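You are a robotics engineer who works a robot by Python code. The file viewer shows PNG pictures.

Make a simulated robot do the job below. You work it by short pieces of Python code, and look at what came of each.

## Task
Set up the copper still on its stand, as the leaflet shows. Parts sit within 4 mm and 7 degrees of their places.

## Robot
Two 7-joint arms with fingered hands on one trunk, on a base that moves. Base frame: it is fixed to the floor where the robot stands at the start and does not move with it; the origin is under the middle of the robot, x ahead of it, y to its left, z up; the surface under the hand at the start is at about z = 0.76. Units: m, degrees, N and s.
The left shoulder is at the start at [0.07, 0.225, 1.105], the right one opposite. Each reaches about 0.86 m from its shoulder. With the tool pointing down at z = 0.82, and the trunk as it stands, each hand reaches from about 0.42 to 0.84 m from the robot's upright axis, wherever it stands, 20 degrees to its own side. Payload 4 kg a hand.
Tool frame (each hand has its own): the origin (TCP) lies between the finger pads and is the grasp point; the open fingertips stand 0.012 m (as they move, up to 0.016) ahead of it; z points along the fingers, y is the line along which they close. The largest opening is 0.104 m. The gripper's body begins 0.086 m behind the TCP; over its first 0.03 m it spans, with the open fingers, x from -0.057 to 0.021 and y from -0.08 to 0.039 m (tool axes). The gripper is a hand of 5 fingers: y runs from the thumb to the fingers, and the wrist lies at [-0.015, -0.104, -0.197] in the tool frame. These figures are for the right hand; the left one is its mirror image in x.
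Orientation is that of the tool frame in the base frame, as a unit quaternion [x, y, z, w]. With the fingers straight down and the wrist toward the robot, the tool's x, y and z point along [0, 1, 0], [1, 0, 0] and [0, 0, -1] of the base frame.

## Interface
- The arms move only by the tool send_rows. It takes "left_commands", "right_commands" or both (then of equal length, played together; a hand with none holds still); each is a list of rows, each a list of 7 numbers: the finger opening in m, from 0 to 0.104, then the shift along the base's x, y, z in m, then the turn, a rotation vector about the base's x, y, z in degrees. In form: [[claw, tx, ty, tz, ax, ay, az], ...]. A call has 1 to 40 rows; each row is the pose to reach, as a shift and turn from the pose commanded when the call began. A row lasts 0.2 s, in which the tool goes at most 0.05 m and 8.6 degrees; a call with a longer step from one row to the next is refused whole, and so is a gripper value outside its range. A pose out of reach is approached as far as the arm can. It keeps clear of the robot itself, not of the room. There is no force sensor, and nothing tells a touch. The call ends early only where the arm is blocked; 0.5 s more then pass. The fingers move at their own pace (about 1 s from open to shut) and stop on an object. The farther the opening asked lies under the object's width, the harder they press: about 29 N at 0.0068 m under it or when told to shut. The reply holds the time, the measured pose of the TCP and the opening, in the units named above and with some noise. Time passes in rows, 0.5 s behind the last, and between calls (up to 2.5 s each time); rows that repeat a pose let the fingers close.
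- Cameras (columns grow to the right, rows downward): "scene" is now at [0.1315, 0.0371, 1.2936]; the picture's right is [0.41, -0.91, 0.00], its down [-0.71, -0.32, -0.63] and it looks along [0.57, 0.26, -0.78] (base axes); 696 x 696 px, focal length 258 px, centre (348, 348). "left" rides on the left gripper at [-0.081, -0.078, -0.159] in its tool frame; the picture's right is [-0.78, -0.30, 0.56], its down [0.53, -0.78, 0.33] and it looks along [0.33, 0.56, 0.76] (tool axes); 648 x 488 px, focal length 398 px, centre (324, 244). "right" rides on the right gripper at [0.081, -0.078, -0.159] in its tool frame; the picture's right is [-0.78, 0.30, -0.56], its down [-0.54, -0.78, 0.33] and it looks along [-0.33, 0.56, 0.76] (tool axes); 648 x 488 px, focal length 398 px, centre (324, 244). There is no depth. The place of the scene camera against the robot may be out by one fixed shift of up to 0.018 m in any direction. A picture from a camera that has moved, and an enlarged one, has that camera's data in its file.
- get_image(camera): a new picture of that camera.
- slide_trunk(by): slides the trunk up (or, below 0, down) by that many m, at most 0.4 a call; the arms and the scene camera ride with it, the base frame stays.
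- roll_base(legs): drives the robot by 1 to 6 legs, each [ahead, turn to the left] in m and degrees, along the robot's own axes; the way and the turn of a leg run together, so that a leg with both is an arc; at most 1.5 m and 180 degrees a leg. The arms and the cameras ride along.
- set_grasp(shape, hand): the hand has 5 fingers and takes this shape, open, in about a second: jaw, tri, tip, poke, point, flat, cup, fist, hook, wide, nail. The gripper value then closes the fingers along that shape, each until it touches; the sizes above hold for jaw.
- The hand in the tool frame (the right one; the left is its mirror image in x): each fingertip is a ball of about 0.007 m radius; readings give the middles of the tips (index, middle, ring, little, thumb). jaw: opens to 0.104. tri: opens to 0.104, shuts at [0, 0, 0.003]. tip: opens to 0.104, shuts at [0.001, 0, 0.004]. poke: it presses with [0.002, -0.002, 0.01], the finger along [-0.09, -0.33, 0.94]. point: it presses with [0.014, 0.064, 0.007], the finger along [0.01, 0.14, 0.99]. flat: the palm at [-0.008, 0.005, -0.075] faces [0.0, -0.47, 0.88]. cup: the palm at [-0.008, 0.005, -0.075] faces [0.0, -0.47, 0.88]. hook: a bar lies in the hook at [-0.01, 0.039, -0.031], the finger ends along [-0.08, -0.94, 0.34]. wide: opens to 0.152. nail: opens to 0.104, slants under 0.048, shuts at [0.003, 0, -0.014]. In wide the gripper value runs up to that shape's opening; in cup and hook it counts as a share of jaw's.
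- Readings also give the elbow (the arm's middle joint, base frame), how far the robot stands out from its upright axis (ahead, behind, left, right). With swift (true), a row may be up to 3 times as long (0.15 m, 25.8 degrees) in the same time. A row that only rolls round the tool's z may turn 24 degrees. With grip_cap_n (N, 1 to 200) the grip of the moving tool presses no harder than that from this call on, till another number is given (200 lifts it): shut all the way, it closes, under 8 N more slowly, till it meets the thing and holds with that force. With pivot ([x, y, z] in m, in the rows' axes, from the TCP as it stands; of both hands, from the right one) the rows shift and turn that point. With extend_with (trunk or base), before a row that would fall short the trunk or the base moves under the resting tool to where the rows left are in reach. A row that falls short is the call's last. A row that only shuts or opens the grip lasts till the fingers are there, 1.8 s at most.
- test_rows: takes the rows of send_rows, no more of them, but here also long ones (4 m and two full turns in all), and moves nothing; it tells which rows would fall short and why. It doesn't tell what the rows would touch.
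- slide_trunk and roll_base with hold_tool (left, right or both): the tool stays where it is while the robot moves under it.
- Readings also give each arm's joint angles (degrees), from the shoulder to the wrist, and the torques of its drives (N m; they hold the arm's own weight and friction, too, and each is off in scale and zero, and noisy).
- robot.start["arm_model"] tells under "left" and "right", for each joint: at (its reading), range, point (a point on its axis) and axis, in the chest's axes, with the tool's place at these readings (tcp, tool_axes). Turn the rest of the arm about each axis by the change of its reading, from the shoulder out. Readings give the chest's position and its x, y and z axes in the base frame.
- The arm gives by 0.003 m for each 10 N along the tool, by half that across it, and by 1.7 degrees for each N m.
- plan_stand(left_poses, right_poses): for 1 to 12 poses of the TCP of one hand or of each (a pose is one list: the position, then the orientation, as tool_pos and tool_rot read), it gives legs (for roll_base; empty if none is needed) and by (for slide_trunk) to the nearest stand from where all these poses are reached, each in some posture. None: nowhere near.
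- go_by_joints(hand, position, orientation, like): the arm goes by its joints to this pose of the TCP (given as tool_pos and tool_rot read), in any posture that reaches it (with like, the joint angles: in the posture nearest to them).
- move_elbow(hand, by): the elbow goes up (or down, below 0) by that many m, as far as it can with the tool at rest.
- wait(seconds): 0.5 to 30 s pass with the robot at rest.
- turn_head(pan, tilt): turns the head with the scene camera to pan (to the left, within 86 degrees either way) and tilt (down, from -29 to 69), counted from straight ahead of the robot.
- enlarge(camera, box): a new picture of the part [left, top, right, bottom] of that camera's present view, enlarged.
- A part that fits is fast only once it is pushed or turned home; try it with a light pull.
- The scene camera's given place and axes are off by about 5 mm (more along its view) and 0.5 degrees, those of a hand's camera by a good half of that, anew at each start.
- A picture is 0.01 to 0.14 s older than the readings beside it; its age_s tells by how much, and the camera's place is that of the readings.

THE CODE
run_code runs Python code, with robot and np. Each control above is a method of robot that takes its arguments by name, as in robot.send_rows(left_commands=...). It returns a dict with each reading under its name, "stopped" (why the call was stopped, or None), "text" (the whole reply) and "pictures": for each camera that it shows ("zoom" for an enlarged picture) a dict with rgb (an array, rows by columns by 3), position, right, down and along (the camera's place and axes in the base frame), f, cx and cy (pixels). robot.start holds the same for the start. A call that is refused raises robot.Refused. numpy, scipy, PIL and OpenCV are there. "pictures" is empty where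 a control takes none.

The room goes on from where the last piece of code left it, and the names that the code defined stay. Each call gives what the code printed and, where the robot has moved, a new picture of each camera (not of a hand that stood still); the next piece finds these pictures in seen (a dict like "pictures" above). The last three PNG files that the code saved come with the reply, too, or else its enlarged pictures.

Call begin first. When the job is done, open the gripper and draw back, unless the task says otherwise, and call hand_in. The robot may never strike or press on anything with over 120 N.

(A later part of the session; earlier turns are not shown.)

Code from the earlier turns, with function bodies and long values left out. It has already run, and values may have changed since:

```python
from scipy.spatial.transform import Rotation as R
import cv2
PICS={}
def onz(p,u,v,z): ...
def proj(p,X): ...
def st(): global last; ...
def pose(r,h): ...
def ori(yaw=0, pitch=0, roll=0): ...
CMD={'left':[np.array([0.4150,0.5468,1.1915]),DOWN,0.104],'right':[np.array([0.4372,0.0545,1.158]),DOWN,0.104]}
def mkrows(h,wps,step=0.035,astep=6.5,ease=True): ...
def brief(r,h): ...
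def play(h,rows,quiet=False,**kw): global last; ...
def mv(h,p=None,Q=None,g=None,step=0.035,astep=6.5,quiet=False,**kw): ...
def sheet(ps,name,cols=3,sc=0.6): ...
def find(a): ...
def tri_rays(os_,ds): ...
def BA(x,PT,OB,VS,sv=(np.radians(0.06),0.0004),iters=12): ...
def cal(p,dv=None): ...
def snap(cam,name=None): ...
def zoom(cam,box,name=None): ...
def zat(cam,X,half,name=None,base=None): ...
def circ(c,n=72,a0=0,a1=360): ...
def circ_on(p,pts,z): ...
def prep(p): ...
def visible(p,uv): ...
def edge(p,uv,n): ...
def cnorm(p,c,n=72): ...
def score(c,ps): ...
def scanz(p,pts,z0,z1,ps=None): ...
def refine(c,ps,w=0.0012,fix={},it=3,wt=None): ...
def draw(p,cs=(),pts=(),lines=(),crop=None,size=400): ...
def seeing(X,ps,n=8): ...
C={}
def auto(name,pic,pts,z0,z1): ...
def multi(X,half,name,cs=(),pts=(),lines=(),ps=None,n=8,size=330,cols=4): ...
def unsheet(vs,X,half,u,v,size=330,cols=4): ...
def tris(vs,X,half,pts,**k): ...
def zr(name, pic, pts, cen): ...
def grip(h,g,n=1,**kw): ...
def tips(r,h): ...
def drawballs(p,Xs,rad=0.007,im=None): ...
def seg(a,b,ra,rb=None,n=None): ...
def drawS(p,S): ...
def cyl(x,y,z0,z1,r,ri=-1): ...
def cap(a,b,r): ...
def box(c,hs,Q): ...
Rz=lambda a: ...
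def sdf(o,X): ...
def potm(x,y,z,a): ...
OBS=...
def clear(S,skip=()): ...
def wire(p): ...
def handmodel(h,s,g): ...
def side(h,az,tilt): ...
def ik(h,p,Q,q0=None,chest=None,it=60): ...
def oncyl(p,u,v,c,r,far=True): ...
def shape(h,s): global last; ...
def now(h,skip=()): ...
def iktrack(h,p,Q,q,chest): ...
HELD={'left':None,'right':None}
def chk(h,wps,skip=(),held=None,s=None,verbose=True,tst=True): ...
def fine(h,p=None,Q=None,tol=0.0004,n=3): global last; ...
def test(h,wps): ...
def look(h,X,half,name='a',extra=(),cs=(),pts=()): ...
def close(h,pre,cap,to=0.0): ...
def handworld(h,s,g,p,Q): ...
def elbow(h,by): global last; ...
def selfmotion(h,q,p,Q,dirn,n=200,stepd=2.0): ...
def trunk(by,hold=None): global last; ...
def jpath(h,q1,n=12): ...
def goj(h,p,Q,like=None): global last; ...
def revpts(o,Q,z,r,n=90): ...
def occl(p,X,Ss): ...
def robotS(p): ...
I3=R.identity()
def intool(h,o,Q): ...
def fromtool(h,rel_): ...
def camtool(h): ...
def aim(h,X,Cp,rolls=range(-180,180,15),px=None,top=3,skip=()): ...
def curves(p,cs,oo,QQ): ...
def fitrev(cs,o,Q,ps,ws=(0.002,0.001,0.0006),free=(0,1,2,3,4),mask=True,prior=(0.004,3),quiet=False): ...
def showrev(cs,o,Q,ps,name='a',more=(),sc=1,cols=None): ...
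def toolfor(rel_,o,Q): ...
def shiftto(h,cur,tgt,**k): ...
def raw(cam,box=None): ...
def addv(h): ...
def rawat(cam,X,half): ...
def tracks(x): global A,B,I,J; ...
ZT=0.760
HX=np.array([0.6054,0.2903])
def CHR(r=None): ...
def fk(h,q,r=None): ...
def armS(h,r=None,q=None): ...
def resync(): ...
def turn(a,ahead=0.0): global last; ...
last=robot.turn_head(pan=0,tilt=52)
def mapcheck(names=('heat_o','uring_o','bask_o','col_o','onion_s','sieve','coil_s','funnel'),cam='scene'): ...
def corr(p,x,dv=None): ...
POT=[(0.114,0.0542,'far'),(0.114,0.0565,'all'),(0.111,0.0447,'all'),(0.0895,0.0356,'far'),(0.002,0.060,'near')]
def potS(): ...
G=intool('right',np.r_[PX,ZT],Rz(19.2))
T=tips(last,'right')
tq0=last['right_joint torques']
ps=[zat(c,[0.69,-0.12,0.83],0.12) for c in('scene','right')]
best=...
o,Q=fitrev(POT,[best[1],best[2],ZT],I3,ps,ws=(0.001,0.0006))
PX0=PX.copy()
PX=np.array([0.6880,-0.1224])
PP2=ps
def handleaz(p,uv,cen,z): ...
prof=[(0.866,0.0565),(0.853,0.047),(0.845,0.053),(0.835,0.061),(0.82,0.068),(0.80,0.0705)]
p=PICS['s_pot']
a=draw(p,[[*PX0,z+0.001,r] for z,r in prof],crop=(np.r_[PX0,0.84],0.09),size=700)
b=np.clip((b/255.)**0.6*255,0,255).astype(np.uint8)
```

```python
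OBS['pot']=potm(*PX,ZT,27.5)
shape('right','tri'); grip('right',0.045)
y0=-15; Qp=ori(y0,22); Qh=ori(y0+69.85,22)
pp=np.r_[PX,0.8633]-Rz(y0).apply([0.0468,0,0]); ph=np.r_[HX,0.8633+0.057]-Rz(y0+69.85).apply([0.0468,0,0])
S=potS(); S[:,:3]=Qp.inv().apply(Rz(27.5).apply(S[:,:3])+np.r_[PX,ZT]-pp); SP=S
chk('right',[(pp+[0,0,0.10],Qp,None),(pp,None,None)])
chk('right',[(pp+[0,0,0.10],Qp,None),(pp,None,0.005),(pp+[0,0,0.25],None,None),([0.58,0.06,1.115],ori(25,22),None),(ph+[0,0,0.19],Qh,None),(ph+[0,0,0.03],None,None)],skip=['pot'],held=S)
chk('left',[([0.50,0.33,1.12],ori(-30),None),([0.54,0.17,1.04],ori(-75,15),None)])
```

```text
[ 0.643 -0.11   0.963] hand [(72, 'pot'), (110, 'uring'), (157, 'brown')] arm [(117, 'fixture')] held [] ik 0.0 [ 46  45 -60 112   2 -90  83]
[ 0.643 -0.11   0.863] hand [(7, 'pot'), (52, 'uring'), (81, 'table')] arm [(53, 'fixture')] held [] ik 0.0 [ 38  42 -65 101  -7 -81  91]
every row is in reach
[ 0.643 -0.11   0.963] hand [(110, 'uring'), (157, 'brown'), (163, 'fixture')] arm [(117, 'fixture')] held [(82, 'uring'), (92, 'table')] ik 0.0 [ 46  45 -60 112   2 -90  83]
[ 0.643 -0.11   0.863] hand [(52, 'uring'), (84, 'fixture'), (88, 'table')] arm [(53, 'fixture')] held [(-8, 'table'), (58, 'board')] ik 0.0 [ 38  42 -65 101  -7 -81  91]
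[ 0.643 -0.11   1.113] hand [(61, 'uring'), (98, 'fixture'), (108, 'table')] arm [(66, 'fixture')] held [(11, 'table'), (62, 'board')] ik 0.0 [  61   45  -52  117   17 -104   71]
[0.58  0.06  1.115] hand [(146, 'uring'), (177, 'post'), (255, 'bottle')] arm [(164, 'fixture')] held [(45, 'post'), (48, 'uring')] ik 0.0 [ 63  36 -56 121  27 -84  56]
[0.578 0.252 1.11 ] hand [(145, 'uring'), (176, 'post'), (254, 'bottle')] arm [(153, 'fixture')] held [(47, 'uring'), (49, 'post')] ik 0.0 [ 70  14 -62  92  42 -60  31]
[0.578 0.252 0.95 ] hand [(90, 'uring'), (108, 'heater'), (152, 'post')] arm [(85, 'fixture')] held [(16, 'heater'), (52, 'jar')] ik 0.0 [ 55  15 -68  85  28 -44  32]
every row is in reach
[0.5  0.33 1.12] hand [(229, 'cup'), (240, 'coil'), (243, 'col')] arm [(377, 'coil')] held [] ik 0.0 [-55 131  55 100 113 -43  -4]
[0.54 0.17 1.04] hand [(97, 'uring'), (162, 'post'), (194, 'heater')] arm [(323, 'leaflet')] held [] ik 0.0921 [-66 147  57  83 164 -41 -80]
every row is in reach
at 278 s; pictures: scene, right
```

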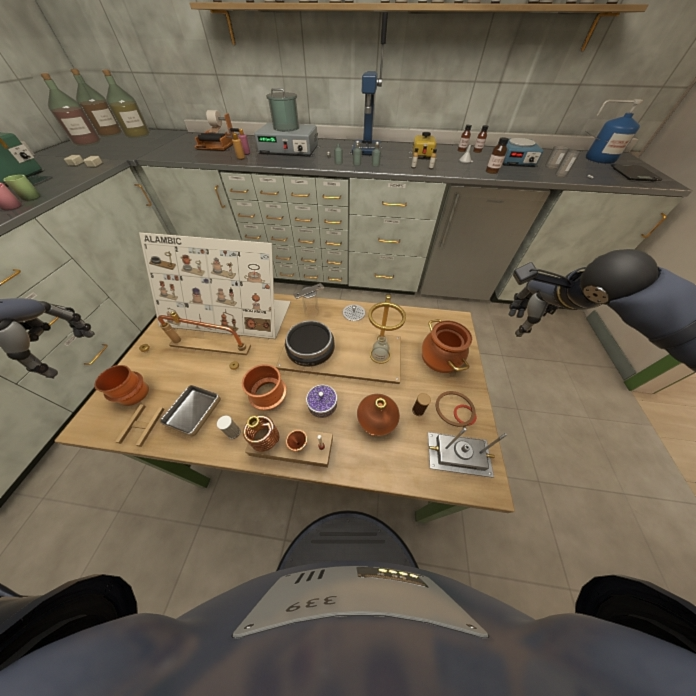

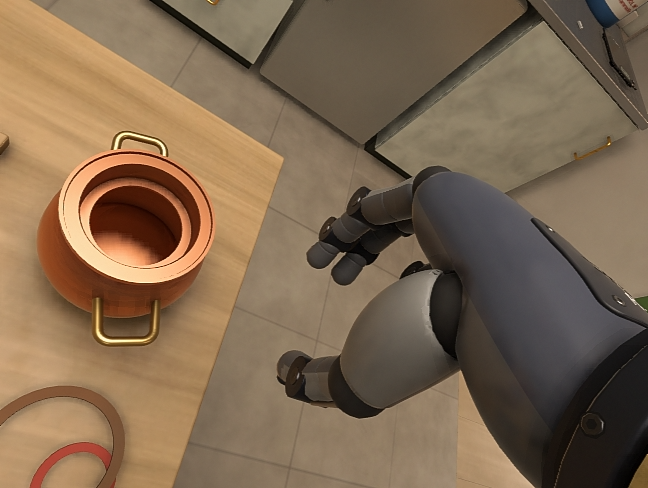

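```python
tp=np.array([0.45,0.40,1.12]); Q=ori(-35,5); q,e,el,mg=ik('left',tp,Q,q0=[25,70,-10,105,80,-70,0]); print(q,e,el,jpath('left',q))
goj('left',tp,Q,q)
chk('left',[([0.52,0.20,1.03],ori(-70,15),None)])
mv('left',[0.52,0.20,1.03],ori(-70,15)); now('left')
mv('right',pp+[0,0,0.10],Qp); now('right')
mv('right',pp+[0,0,0.03],step=0.02); mv('right',pp,step=0.01); st(); brief(last,'right'); now('right')
T=tips(last,'right'); print(T[:,2],np.hypot(*(T[:,:2]-PX).T))
ps=look('right',pp,0.06,extra=['left'])
```

```text
[ 60.8571  61.687  -40.1834 102.627   92.7211 -75.1302 -15.7721] 1.2840704595719368e-05 [0.0863 0.5501 1.176 ] ((217, 'cup'), (331, 'rack'))
left pos [0.4499 0.3992 1.1199] err mm [-0.1 -0.8 -0.1] deg [0.06 0.31 0.07] gap 0.0723 q [59.2, 60.7, -38.2, 102.4, 91.5, -76.2, -15.8] trunk 1.2473 stop None
left hand [(259, 'coil'), (261, 'col'), (278, 'leaflet'), (290, 'white')] arm [(334, 'coil'), (347, 'cup')] elbow [0.0879, 0.5475, 1.1721]
[0.52 0.2  1.03] hand [(109, 'uring'), (183, 'post'), (184, 'heater')] arm [(192, 'coil')] held [] ik 0.0 [ 56  32 -47  88  95 -72 -45]
every row is in reach
left pos [0.5209 0.1998 1.0303] err mm [ 0.9 -0.2  0.3] deg [ 0.02  0.29 -0.18] gap 0.0723 q [57.6, 32.5, -48.5, 87.7, 96.6, -71.1, -44.8] trunk 1.2455 stop None
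left hand [(109, 'uring'), (182, 'post'), (185, 'heater'), (186, 'col')] arm [(196, 'coil'), (221, 'white')] elbow [0.2116, 0.4589, 1.1019]
right pos [ 0.6432 -0.111   0.9635] err mm [ 0.4 -0.7  0.2] deg [-0.21 -0.01 -0.11] gap 0.045 q [44.7, 45.1, -58.6, 111.7, 1.6, -90.4, 81.6] trunk 1.2455 stop None
right hand [(72, 'pot'), (110, 'uring'), (158, 'brown'), (163, 'fixture')] arm [(116, 'fixture'), (182, 'uring')] elbow [0.3539, -0.3688, 1.0789]
right pos [ 0.6433 -0.1099  0.8933] err mm [0.5 0.4 0. ] deg [-0.24 -0.01  0.05] gap 0.045 q [39.6, 43.0, -62.4, 104.6, -5.0, -83.4, 87.4] trunk 1.2455 stop None
right pos [ 0.643  -0.1124  0.8633] err mm [ 0.2 -2.1  0. ] deg [-0.24 -0.01  0.05] gap 0.045 q [38.0, 42.2, -64.3, 101.1, -7.4, -80.4, 90.3] trunk 1.2456 stop None
right pos [ 0.6429 -0.1125  0.8634] err mm [ 0.1 -2.2  0.1] deg [-0.24 -0.01  0.05] gap 0.045 q [38.0, 42.2, -64.2, 101.1, -7.4, -80.4, 90.3] trunk 1.2456 stop None
right hand [(6, 'pot'), (52, 'uring'), (81, 'table'), (84, 'fixture')] arm [(53, 'fixture'), (130, 'brown')] elbow [0.3391, -0.359, 1.0459]
[0.8713 0.8712 0.9123 0.9175 0.8492] [0.0185 0.0204 0.0785 0.0863 0.0738]
at 291 s; pictures: scene, right, left, a.png
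```

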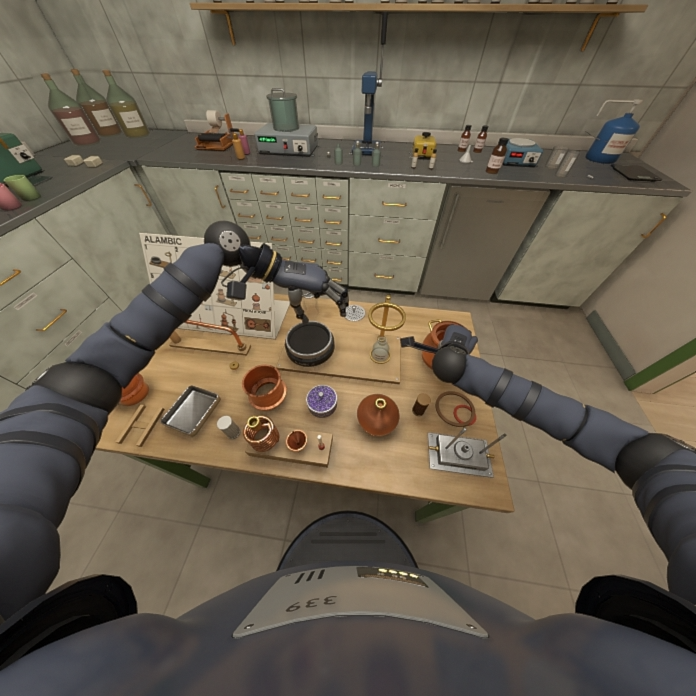

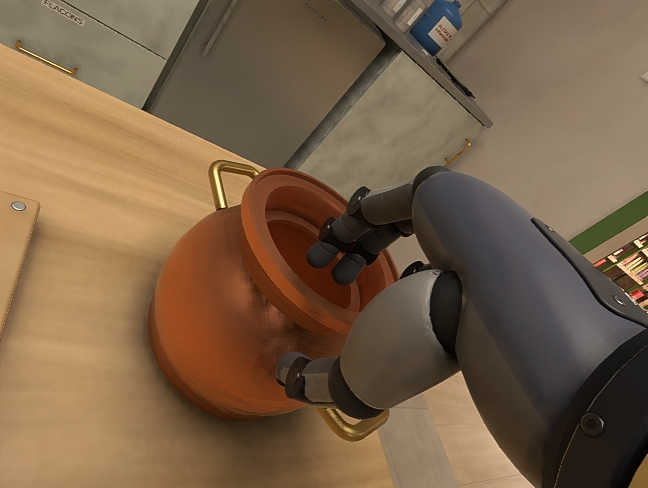

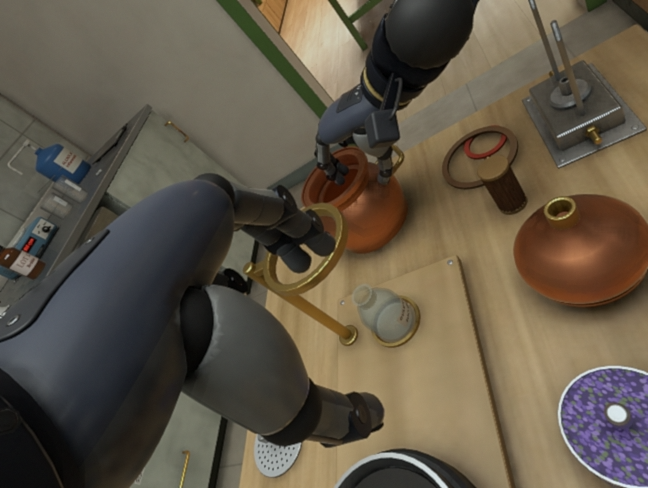

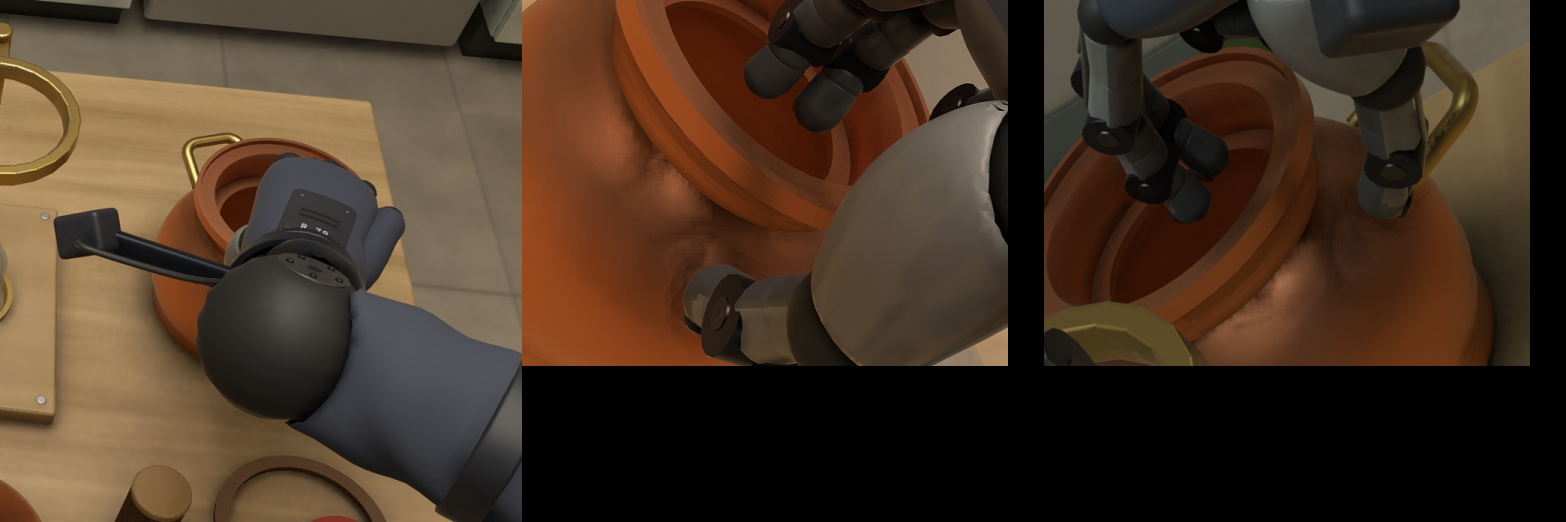

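```python
mv('right',pp+[0,0.0015,0]); grip('right',0.018); st(); tq0=np.array(last['right_joint torques'])
G=intool('right',np.r_[PX,ZT],Rz(27.5))
a=zat('left',pp,0.05)
close('right',None,29); print(tq0,last['right_joint torques'])
T=tips(last,'right'); print(T[:,2],np.hypot(*(T[:,:2]-PX).T))
b=zat('left',pp,0.05); sheet([a,b],'b',cols=2,sc=1)
ps=[zat(c,np.r_[PX,0.84],0.11) for c in('scene','right','left')]
o,Q=fitrev(POT,np.r_[PX,ZT],Rz(27.5),ps,ws=(0.003,0.001,0.0006)); showrev(POT,o,Q,ps)
```

```text
right pos [ 0.6425 -0.1102  0.8639] err mm [-0.3 -1.4  0.6] deg [-0.24 -0.01  0.05] gap 0.045 q [38.1, 42.0, -64.2, 101.1, -7.4, -80.6, 90.2] trunk 1.2456 stop None
right pos [ 0.643  -0.1102  0.8638] err mm [ 0.2 -1.4  0.5] deg [-0.38 -0.17 -0.22] gap 0.0016 q [38.0, 41.9, -64.3, 100.9, -7.9, -80.7, 90.4] trunk 1.2456 stop None
[[0.0107, 0.0071, 0.0039], [-0.0097, 0.0073, 0.0013], [-0.0259, -0.0072, -0.0629], [-0.036, -0.0066, -0.0677], [0.0017, -0.0049, 0.0019]]
[13.95  4.44  6.12  2.26 -0.99  0.    0.04] [14.44, 2.94, 6.29, 3.58, -1.07, 0.23, 0.06]
[0.8628 0.8654 0.9194 0.9242 0.8602] [0.04   0.0406 0.0813 0.0861 0.0505]
fit [ 0.6877 -0.1208  0.7593] axis [ 0.0214 -0.0026  0.9998] tilt 1.24 n 447 inl 0.84
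at 295 s; pictures: scene, right, b.png, a.png
```

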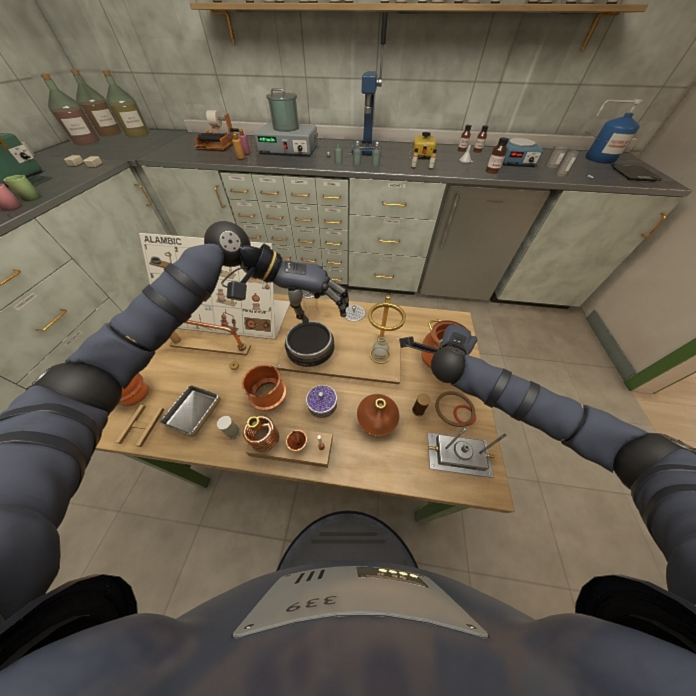

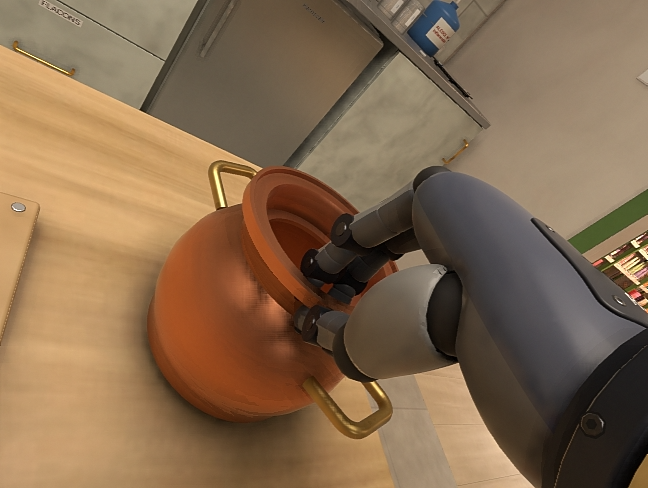

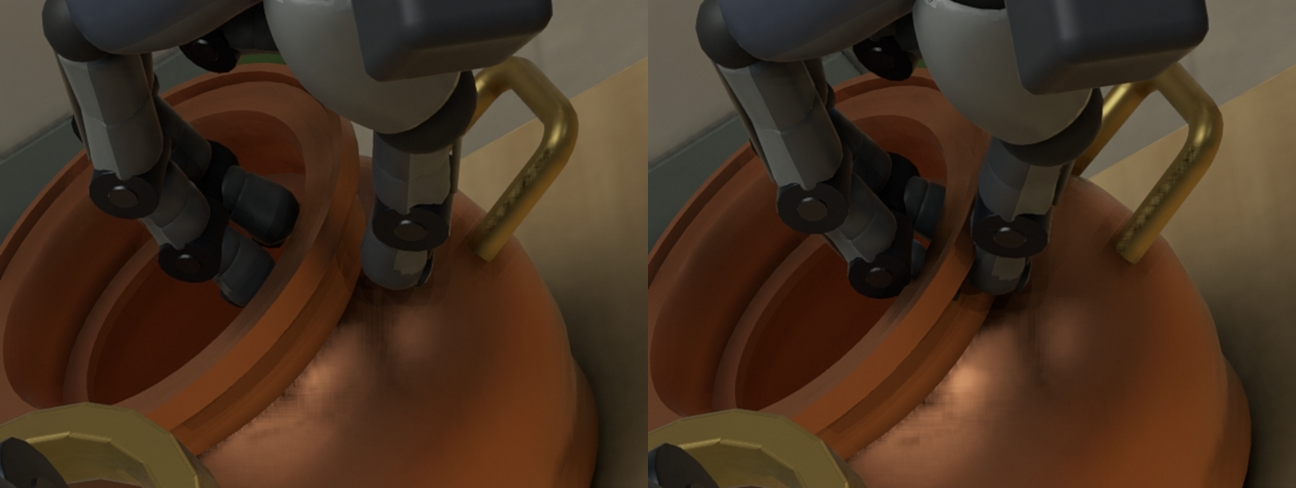

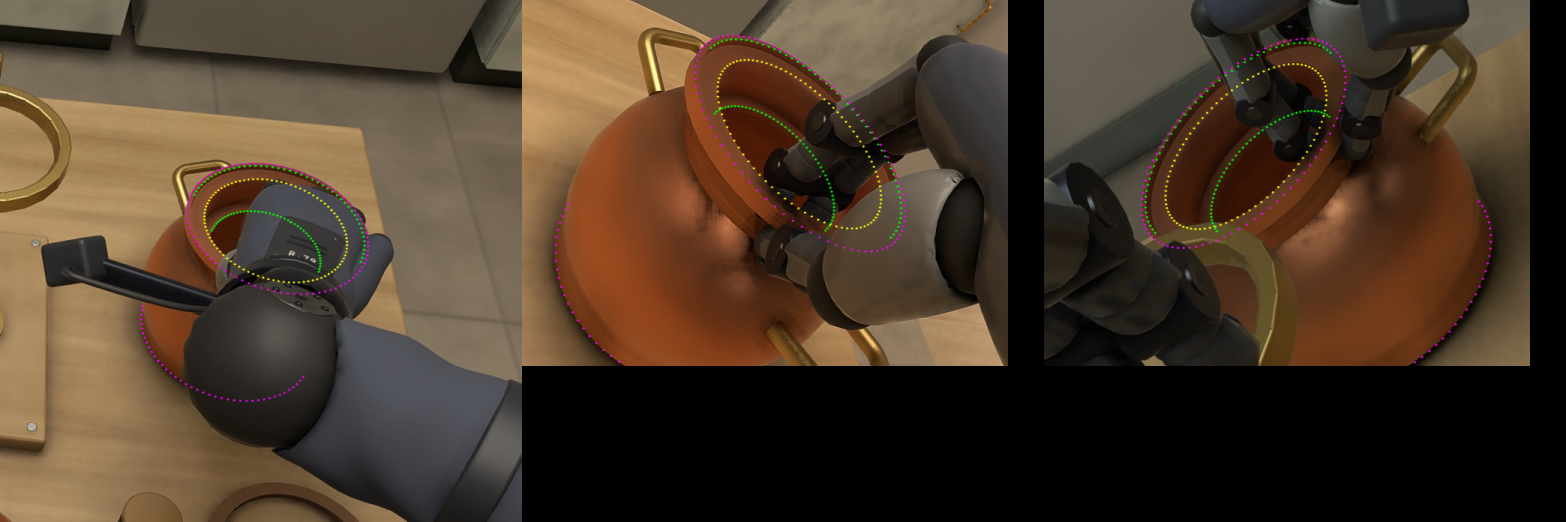

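```python
def revscore(cs,o,Q,ps,RS):
    s=[]
    for p,Ss in zip(ps,RS):
        prep(p); e=[]
        for Xo,ok,closed in curves(p,cs,o,Q):
            X=Q.apply(Xo)+o; uv=proj(p,X); t=np.roll(uv,-1,0)-np.roll(uv,1,0) if closed else np.gradient(uv,axis=0); t/=np.linalg.norm(t,axis=1,keepdims=True); n=np.c_[t[:,1],-t[:,0]]
            ok=ok&visible(p,uv)
            if ok.sum(): e.append(np.sqrt(edge(p,uv[ok],n[ok])))
        if e: s.append(np.concatenate(e).mean())
    return np.mean(s)
def blur(p,sg):
    q={k:v for k,v in p.items() if k not in('gr','mask')}; prep(q); im=p['rgb'].astype(np.float32)
    q['gr']=(np.stack([cv2.GaussianBlur(abs(g),(0,0),sg)*np.sign(cv2.GaussianBlur(g,(0,0),sg)) for g in q['gr'][0]]),np.stack([cv2.GaussianBlur(abs(g),(0,0),sg)*np.sign(cv2.GaussianBlur(g,(0,0),sg)) for g in q['gr'][1]])); return q
def swing(cs,o,Q,ps,piv,axis,angs,dzs=(0,)):
    bs=[blur(p,2.5) for p in ps]; best=[]
    for a in angs:
        D=R.from_rotvec(np.array(axis)*np.radians(a))
        for dz in dzs:
            oo=D.apply(o-piv)+piv+[0,0,dz]; best.append((revscore(cs,oo,D*Q,bs,[None]*len(ps)),a,dz,oo,D*Q))
    b=max(best,key=lambda t:t[0]); print('swing',b[:3]); return b[3],b[4]
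def potfit(cams=('scene','right','left'),name='a'):
    global G
    o,Q=fromtool('right',G); pm,T=pose(last,'right'); ps=[zat(c,o+[0,0,0.07],0.12) for c in cams]
    o,Q=swing(POT,o,Q,ps,pm,T.apply([1,0,0]),np.arange(-20,20.1,1),(-0.004,-0.002,0,0.002))
    o,Q=fitrev(POT,o,Q,ps,ws=(0.002,0.001,0.0006)); showrev(POT,o,Q,ps,name); G=intool('right',o,Q); print('lowest',revpts(o,Q,0,0.06)[:,2].min()); return o,Q,ps
mv('right',CMD['right'][0]+[0,0,0.008],step=0.002); st(); print(last['right_fingertips'],last['right_joint torques'])
o,Q,ps=potfit(name='a')
```

```text
right pos [ 0.6449 -0.1104  0.8697] err mm [ 2.1 -1.6 -1.6] deg [-0.19  0.14 -0.11] gap 0.0016 q [38.5, 42.1, -63.8, 101.6, -6.9, -81.1, 89.4] trunk 1.2454 stop None
[[0.0109, 0.0057, 0.004], [-0.0092, 0.0082, 0.0038], [-0.0253, -0.0033, -0.0653], [-0.0368, -0.0058, -0.07], [0.0004, -0.0053, 0.0027]] [15.59, 4.45, 7.51, 3.49, -1.57, 0.18, 0.12]
swing (np.float64(1.800258518494262), np.float64(3.0), -0.002)
fit [ 0.6843 -0.1182  0.7623] axis [ 0.0541 -0.0259  0.9982] tilt 3.44 n 297 inl 0.78
lowest 0.7586588652497227
at 297 s; pictures: scene, right, a.png
```

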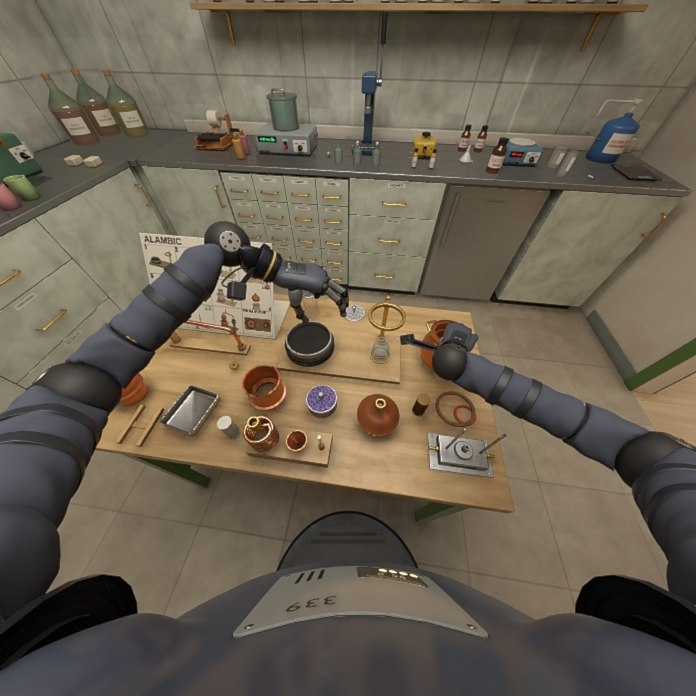

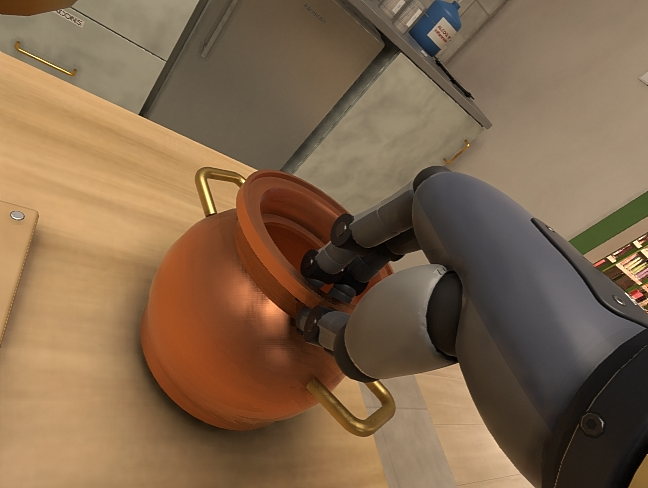

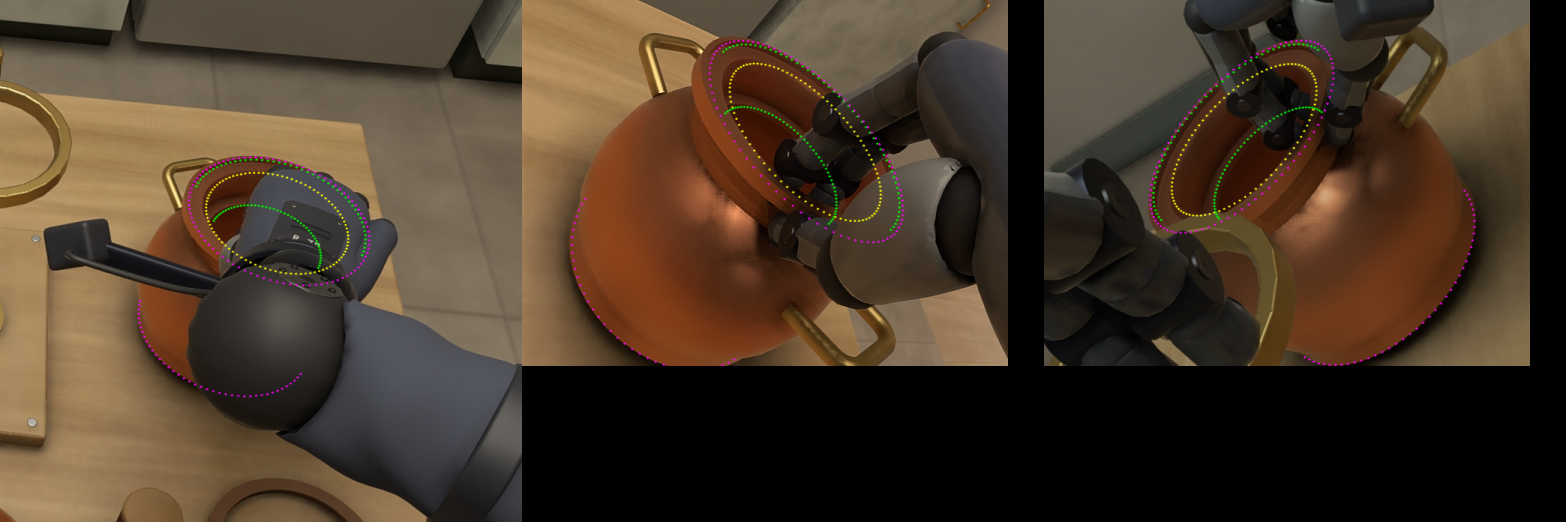

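```python
mv('right',CMD['right'][0]+[0,0,0.010],ori(y0,28),step=0.002,astep=1.5); st(); print(last['right_fingertips'],last['right_joint torques'])
o,Q,ps=potfit(name='a'); b=zat('left',CMD['right'][0],0.05,'b')
```

```text
right pos [ 0.6423 -0.1112  0.8791] err mm [-0.5 -2.4 -2.2] deg [-0.    0.36  0.08] gap 0.0012 q [37.2, 42.1, -65.0, 103.2, -14.1, -82.6, 91.9] trunk 1.2454 stop None
[[0.0094, 0.0059, 0.0042], [-0.009, 0.0087, 0.0044], [-0.0253, -0.0033, -0.0653], [-0.0368, -0.0058, -0.07], [0.0002, -0.0048, 0.0008]] [16.39, 4.68, 7.95, 3.53, -2.2, 0.02, 0.13]
swing (np.float64(2.0406529068407746), np.float64(6.0), 0)
fit [ 0.6817 -0.119   0.7712] axis [ 0.0654 -0.0202  0.9977] tilt 3.92 n 339 inl 0.72
lowest 0.7670819356545326
at 300 s; pictures: scene, right, a.png, b.png
```

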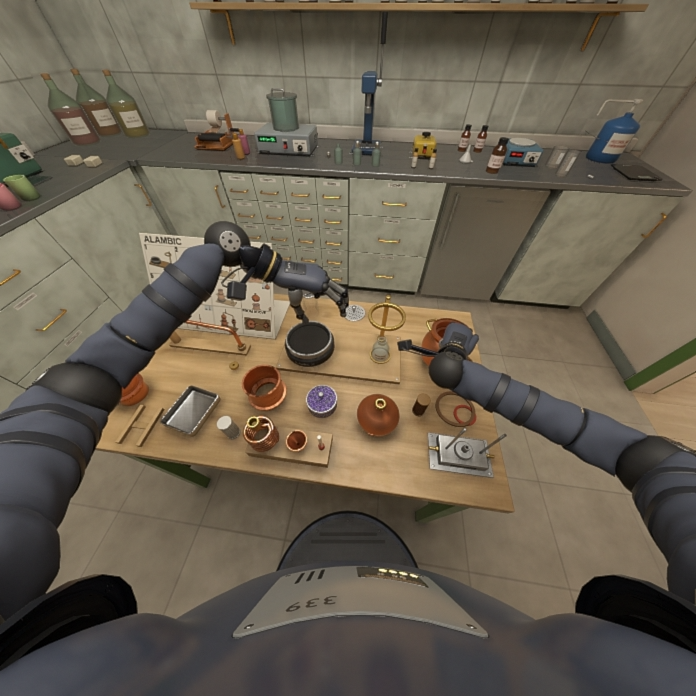

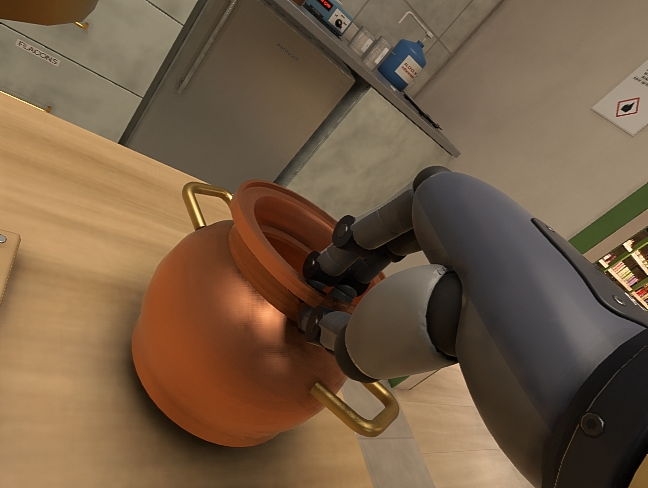

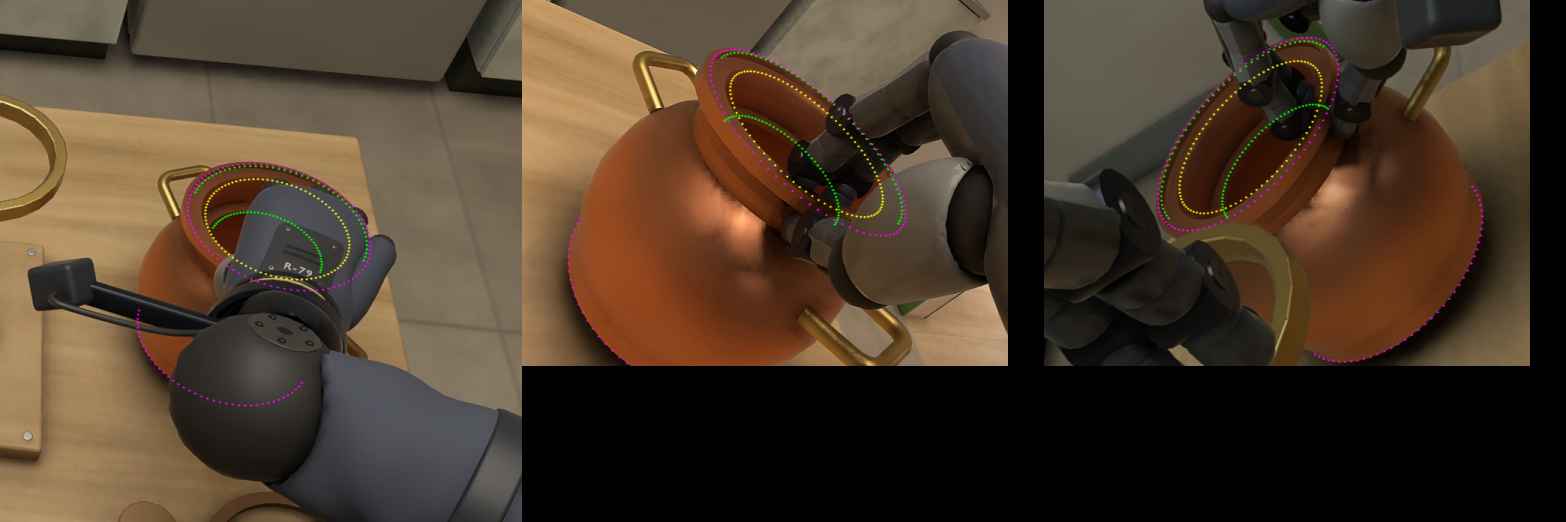

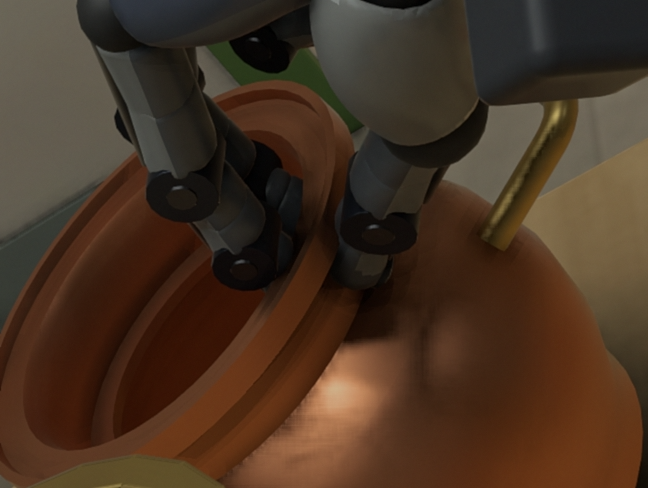

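```python
G1=G
last=robot.wait(seconds=6); print(last['right_fingertips'],last['right_finger_gap'])
o,Q,ps=potfit(name='a'); print(np.degrees((G[1]*G1[1].inv()).as_rotvec()),(G[0]-G1[0])*1000)
```

```text
[[0.0098, 0.0043, 0.0022], [-0.0084, 0.0093, 0.0024], [-0.0253, -0.0033, -0.0653], [-0.0368, -0.0058, -0.07], [0.0016, -0.0055, 0.0023]] 0.0012
swing (np.float64(2.127387091255628), np.float64(0.0), 0)
fit [ 0.681  -0.1191  0.7714] axis [ 0.0778 -0.0036  0.997 ] tilt 4.47 n 360 inl 0.75
lowest 0.7667318705931432
[ 0.4296 -0.9544 -0.5026] [-0.3311 -0.3537 -0.5577]
at 306 s; pictures: scene, a.png
```

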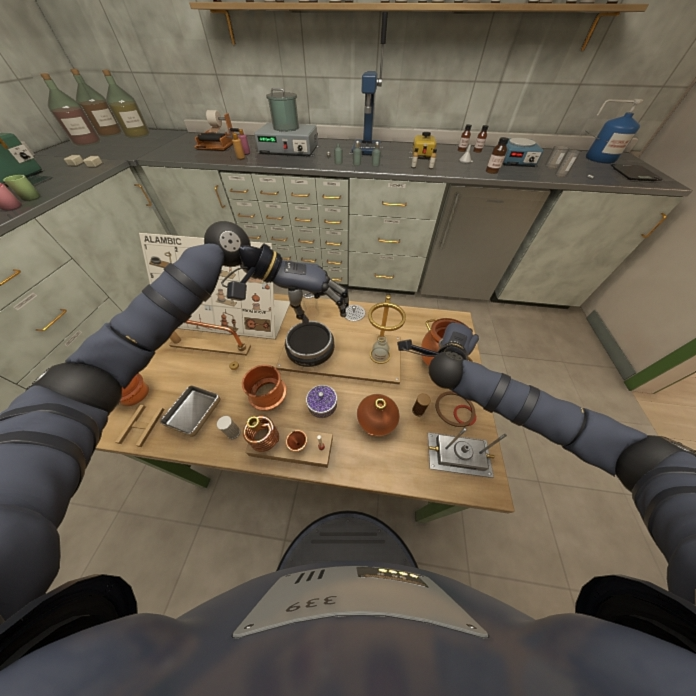

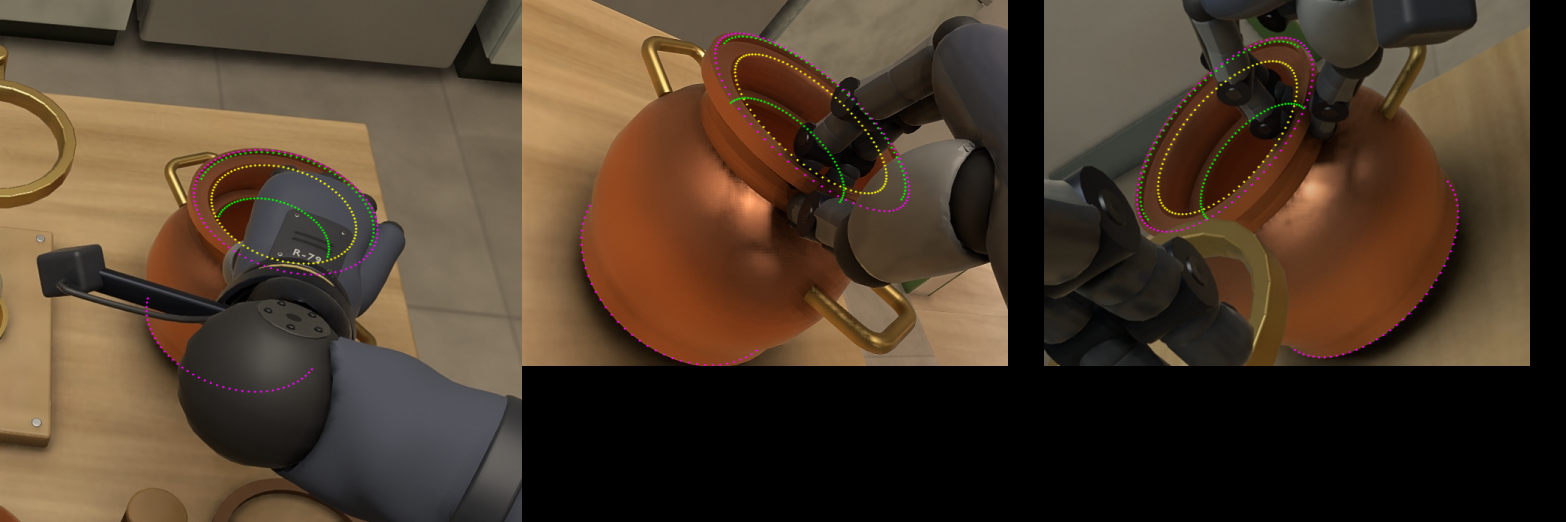

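```python
del OBS['pot']
S=potS(); HELD['right']=np.c_[G[1].apply(S[:,:3])+G[0],S[:,3]]
mv('left',[0.42,0.52,1.03],ori(-45,12)); now('left')
Qc=ori(y0,32); Qh=ori(y0+68,32); ph=np.r_[HX,0.8633+0.057]-Rz(y0+68).apply([0.0468,0,0])
W=[(CMD['right'][0]+[0,0,0.03],Qc,None),([0.635,-0.11,1.11],None,None),([0.57,0.07,1.115],ori(20,32),None),(ph+[0,0,0.19],Qh,None),(ph+[0,0,0.05],None,None)]
chk('right',W)
mv('right',*W[0],step=0.006,astep=1.5); mv('right',*W[1],step=0.02); st(); now('right'); print(last['right_fingertips'])
o,Q,ps=potfit(('scene','right'))
```

```text
left pos [0.4211 0.5199 1.0297] err mm [ 1.1 -0.1 -0.3] deg [ 0.02  0.12 -0.08] gap 0.0723 q [41.0, 66.9, -29.7, 81.5, 111.8, -73.1, -59.2] trunk 1.2456 stop None
left hand [(195, 'pipe'), (200, 'col'), (215, 'cup'), (229, 'tray')] arm [(300, 'cup'), (307, 'pipe')] elbow [0.0321, 0.5523, 1.1516]
[ 0.643 -0.109  0.911] hand [(67, 'uring'), (83, 'fixture'), (115, 'brown')] arm [(56, 'fixture')] held [(21, 'table'), (60, 'board')] ik 0.0 [ 38  43 -65 107 -17 -86  91]
[ 0.635 -0.11   1.11 ] hand [(87, 'uring'), (103, 'fixture'), (138, 'brown')] arm [(75, 'fixture')] held [(58, 'table'), (72, 'uring')] ik 0.0 [  55   45  -53  123    2 -103   72]
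[0.57  0.07  1.115] hand [(145, 'uring'), (181, 'post'), (254, 'bottle')] arm [(137, 'fixture')] held [(45, 'post'), (45, 'uring')] ik 0.0 [ 59  33 -60 126   9 -87  63]
[0.577 0.253 1.11 ] hand [(146, 'uring'), (184, 'post'), (256, 'bottle')] arm [(131, 'fixture')] held [(47, 'uring'), (54, 'post')] ik 0.0 [ 67  18 -65  98  29 -51  42]
[0.577 0.253 0.97 ] hand [(94, 'uring'), (128, 'heater'), (156, 'post')] arm [(72, 'fixture')] held [(32, 'heater'), (55, 'jar')] ik 0.0 [ 53  17 -69  90  13 -38  45]
every row is in reach
right pos [ 0.645  -0.1099  0.911 ] err mm [ 2.2 -1.1 -0.3] deg [-0.18  0.14  0.06] gap 0.001 q [38.6, 43.1, -65.6, 106.5, -16.9, -85.4, 91.6] trunk 1.2459 stop None
right pos [ 0.6358 -0.1109  1.1085] err mm [ 0.8 -0.9 -1.5] deg [-0.07  0.23  0.01] gap 0.0011 q [55.0, 45.0, -53.1, 122.5, 2.2, -103.3, 72.1] trunk 1.2458 stop None
right hand [(185, 'uring'), (228, 'post'), (259, 'fixture'), (289, 'brown')] arm [(171, 'fixture'), (278, 'uring')] elbow [0.3846, -0.3618, 1.1174]
[[0.0098, 0.0043, 0.0022], [-0.0081, 0.0071, 0.0024], [-0.0253, -0.0033, -0.0653], [-0.0368, -0.0058, -0.07], [0.0016, -0.0055, 0.0023]]
swing (np.float64(1.9268374170218676), np.float64(1.0), 0.002)
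fit [ 0.679  -0.1227  1.0056] axis [0.0235 0.0339 0.9991] tilt 2.36 n 215 inl 0.94
lowest 1.0030922928995707
at 315 s; pictures: scene, right, left, a.png
```

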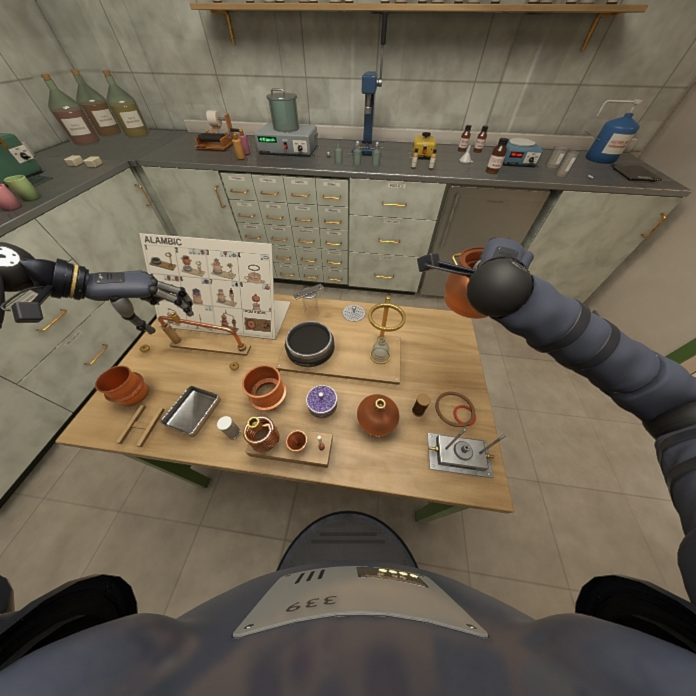

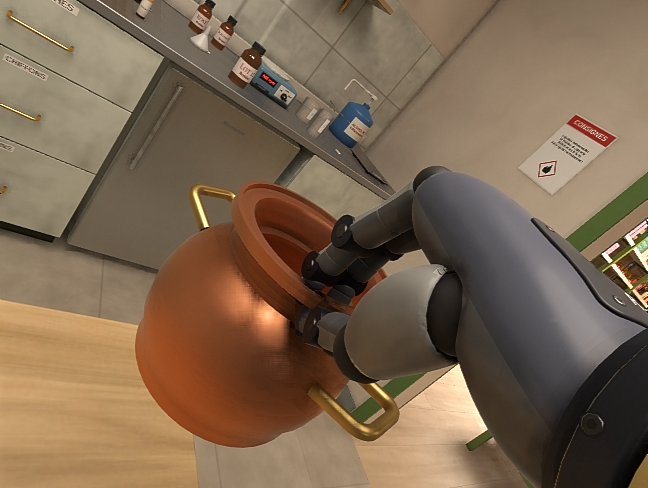

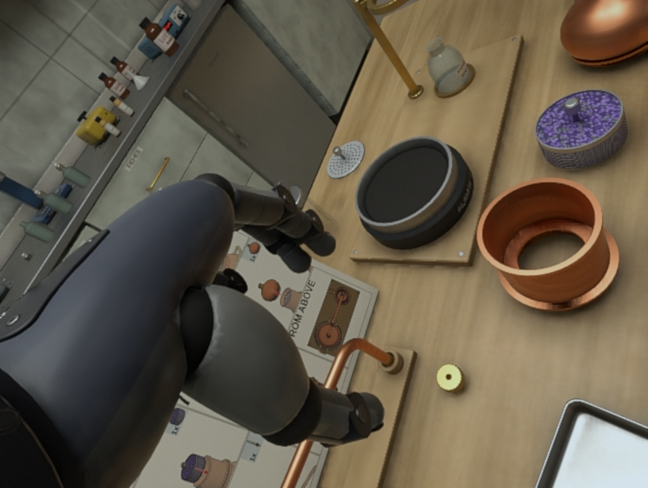

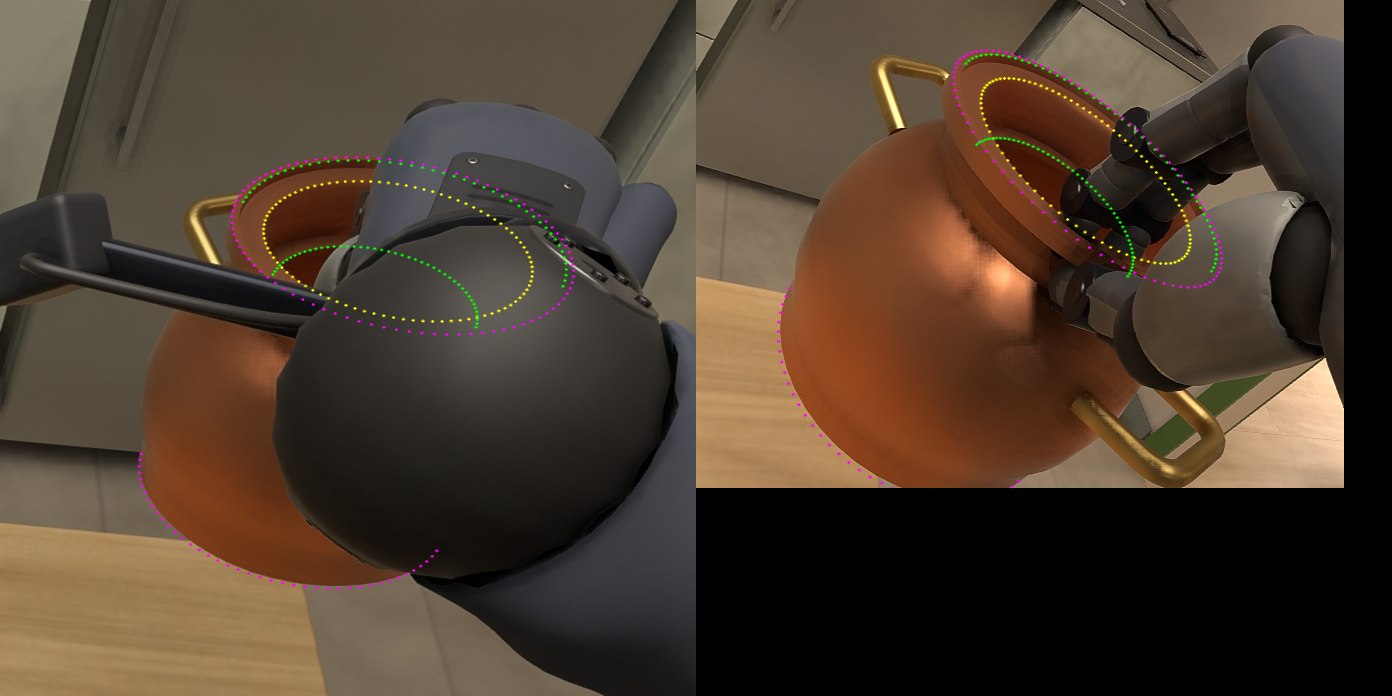

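```python
rows=mkrows('right',W[2:4],step=0.02,astep=3.5); play('right',rows); now('right')
o,Q=fromtool('right',G); print(o)
shiftto('right',o,[*HX,0.86],step=0.018); st(); now('right'); print(last['right_fingertips'])
o,Q,ps=potfit()
def handles(o,Q):
    L=[]
    for s_ in(1,-1): L.append(Q.apply([[s_*0.062,0.0225,0.0725],[s_*0.088,0.0225,0.0725],[s_*0.0945,0.015,0.0725],[s_*0.0945,-0.015,0.0725],[s_*0.088,-0.0225,0.0725],[s_*0.062,-0.0225,0.0725]])+o)
    return L
print(Q.as_euler('zyx',degrees=True))
sheet([draw(p,[C['heat_o'],C['heat_i']],lines=handles(o,Q)) for p in ps]+[draw(PP2[0],lines=handles(np.r_[PX,ZT],Rz(27.5)))],'b',cols=2,sc=1)
```

```text
right pos [0.5777 0.2518 1.1097] err mm [ 0.5 -1.1 -0.6] deg [-0.11 -0.26 -0.1 ] gap 0.0009 q [67.2, 18.3, -65.5, 98.0, 28.3, -51.5, 41.9] trunk 1.2456 stop None
right hand [(192, 'uring'), (232, 'post'), (259, 'leaflet'), (267, 'heater')] arm [(149, 'fixture'), (223, 'uring')] elbow [0.4328, -0.2057, 1.1299]
[0.606  0.2877 1.0074]
right pos [0.5774 0.253  0.9622] err mm [ 0.3 -1.4 -0.1] deg [-0.11 -0.26 -0.1 ] gap 0.0006 q [51.5, 17.1, -68.5, 89.6, 11.6, -36.9, 44.7] trunk 1.2459 stop None
right hand [(90, 'uring'), (119, 'heater'), (155, 'post'), (166, 'col')] arm [(68, 'fixture'), (118, 'uring')] elbow [0.3961, -0.2105, 1.049]
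[[0.0086, 0.0055, 0.0037], [-0.009, 0.0061, 0.0022], [-0.0253, -0.0033, -0.0653], [-0.0368, -0.0058, -0.07], [0.0002, -0.0067, 0.002]]
swing (np.float64(2.192144968271499), np.float64(-3.0), -0.002)
fit [0.6077 0.2923 0.8603] axis [-0.0569 -0.0002  0.9984] tilt 3.26 n 297 inl 0.76
lowest 0.8568492600530105
[95.2561 -3.2626  0.0109]
at 324 s; pictures: scene, right, a.png, b.png
```

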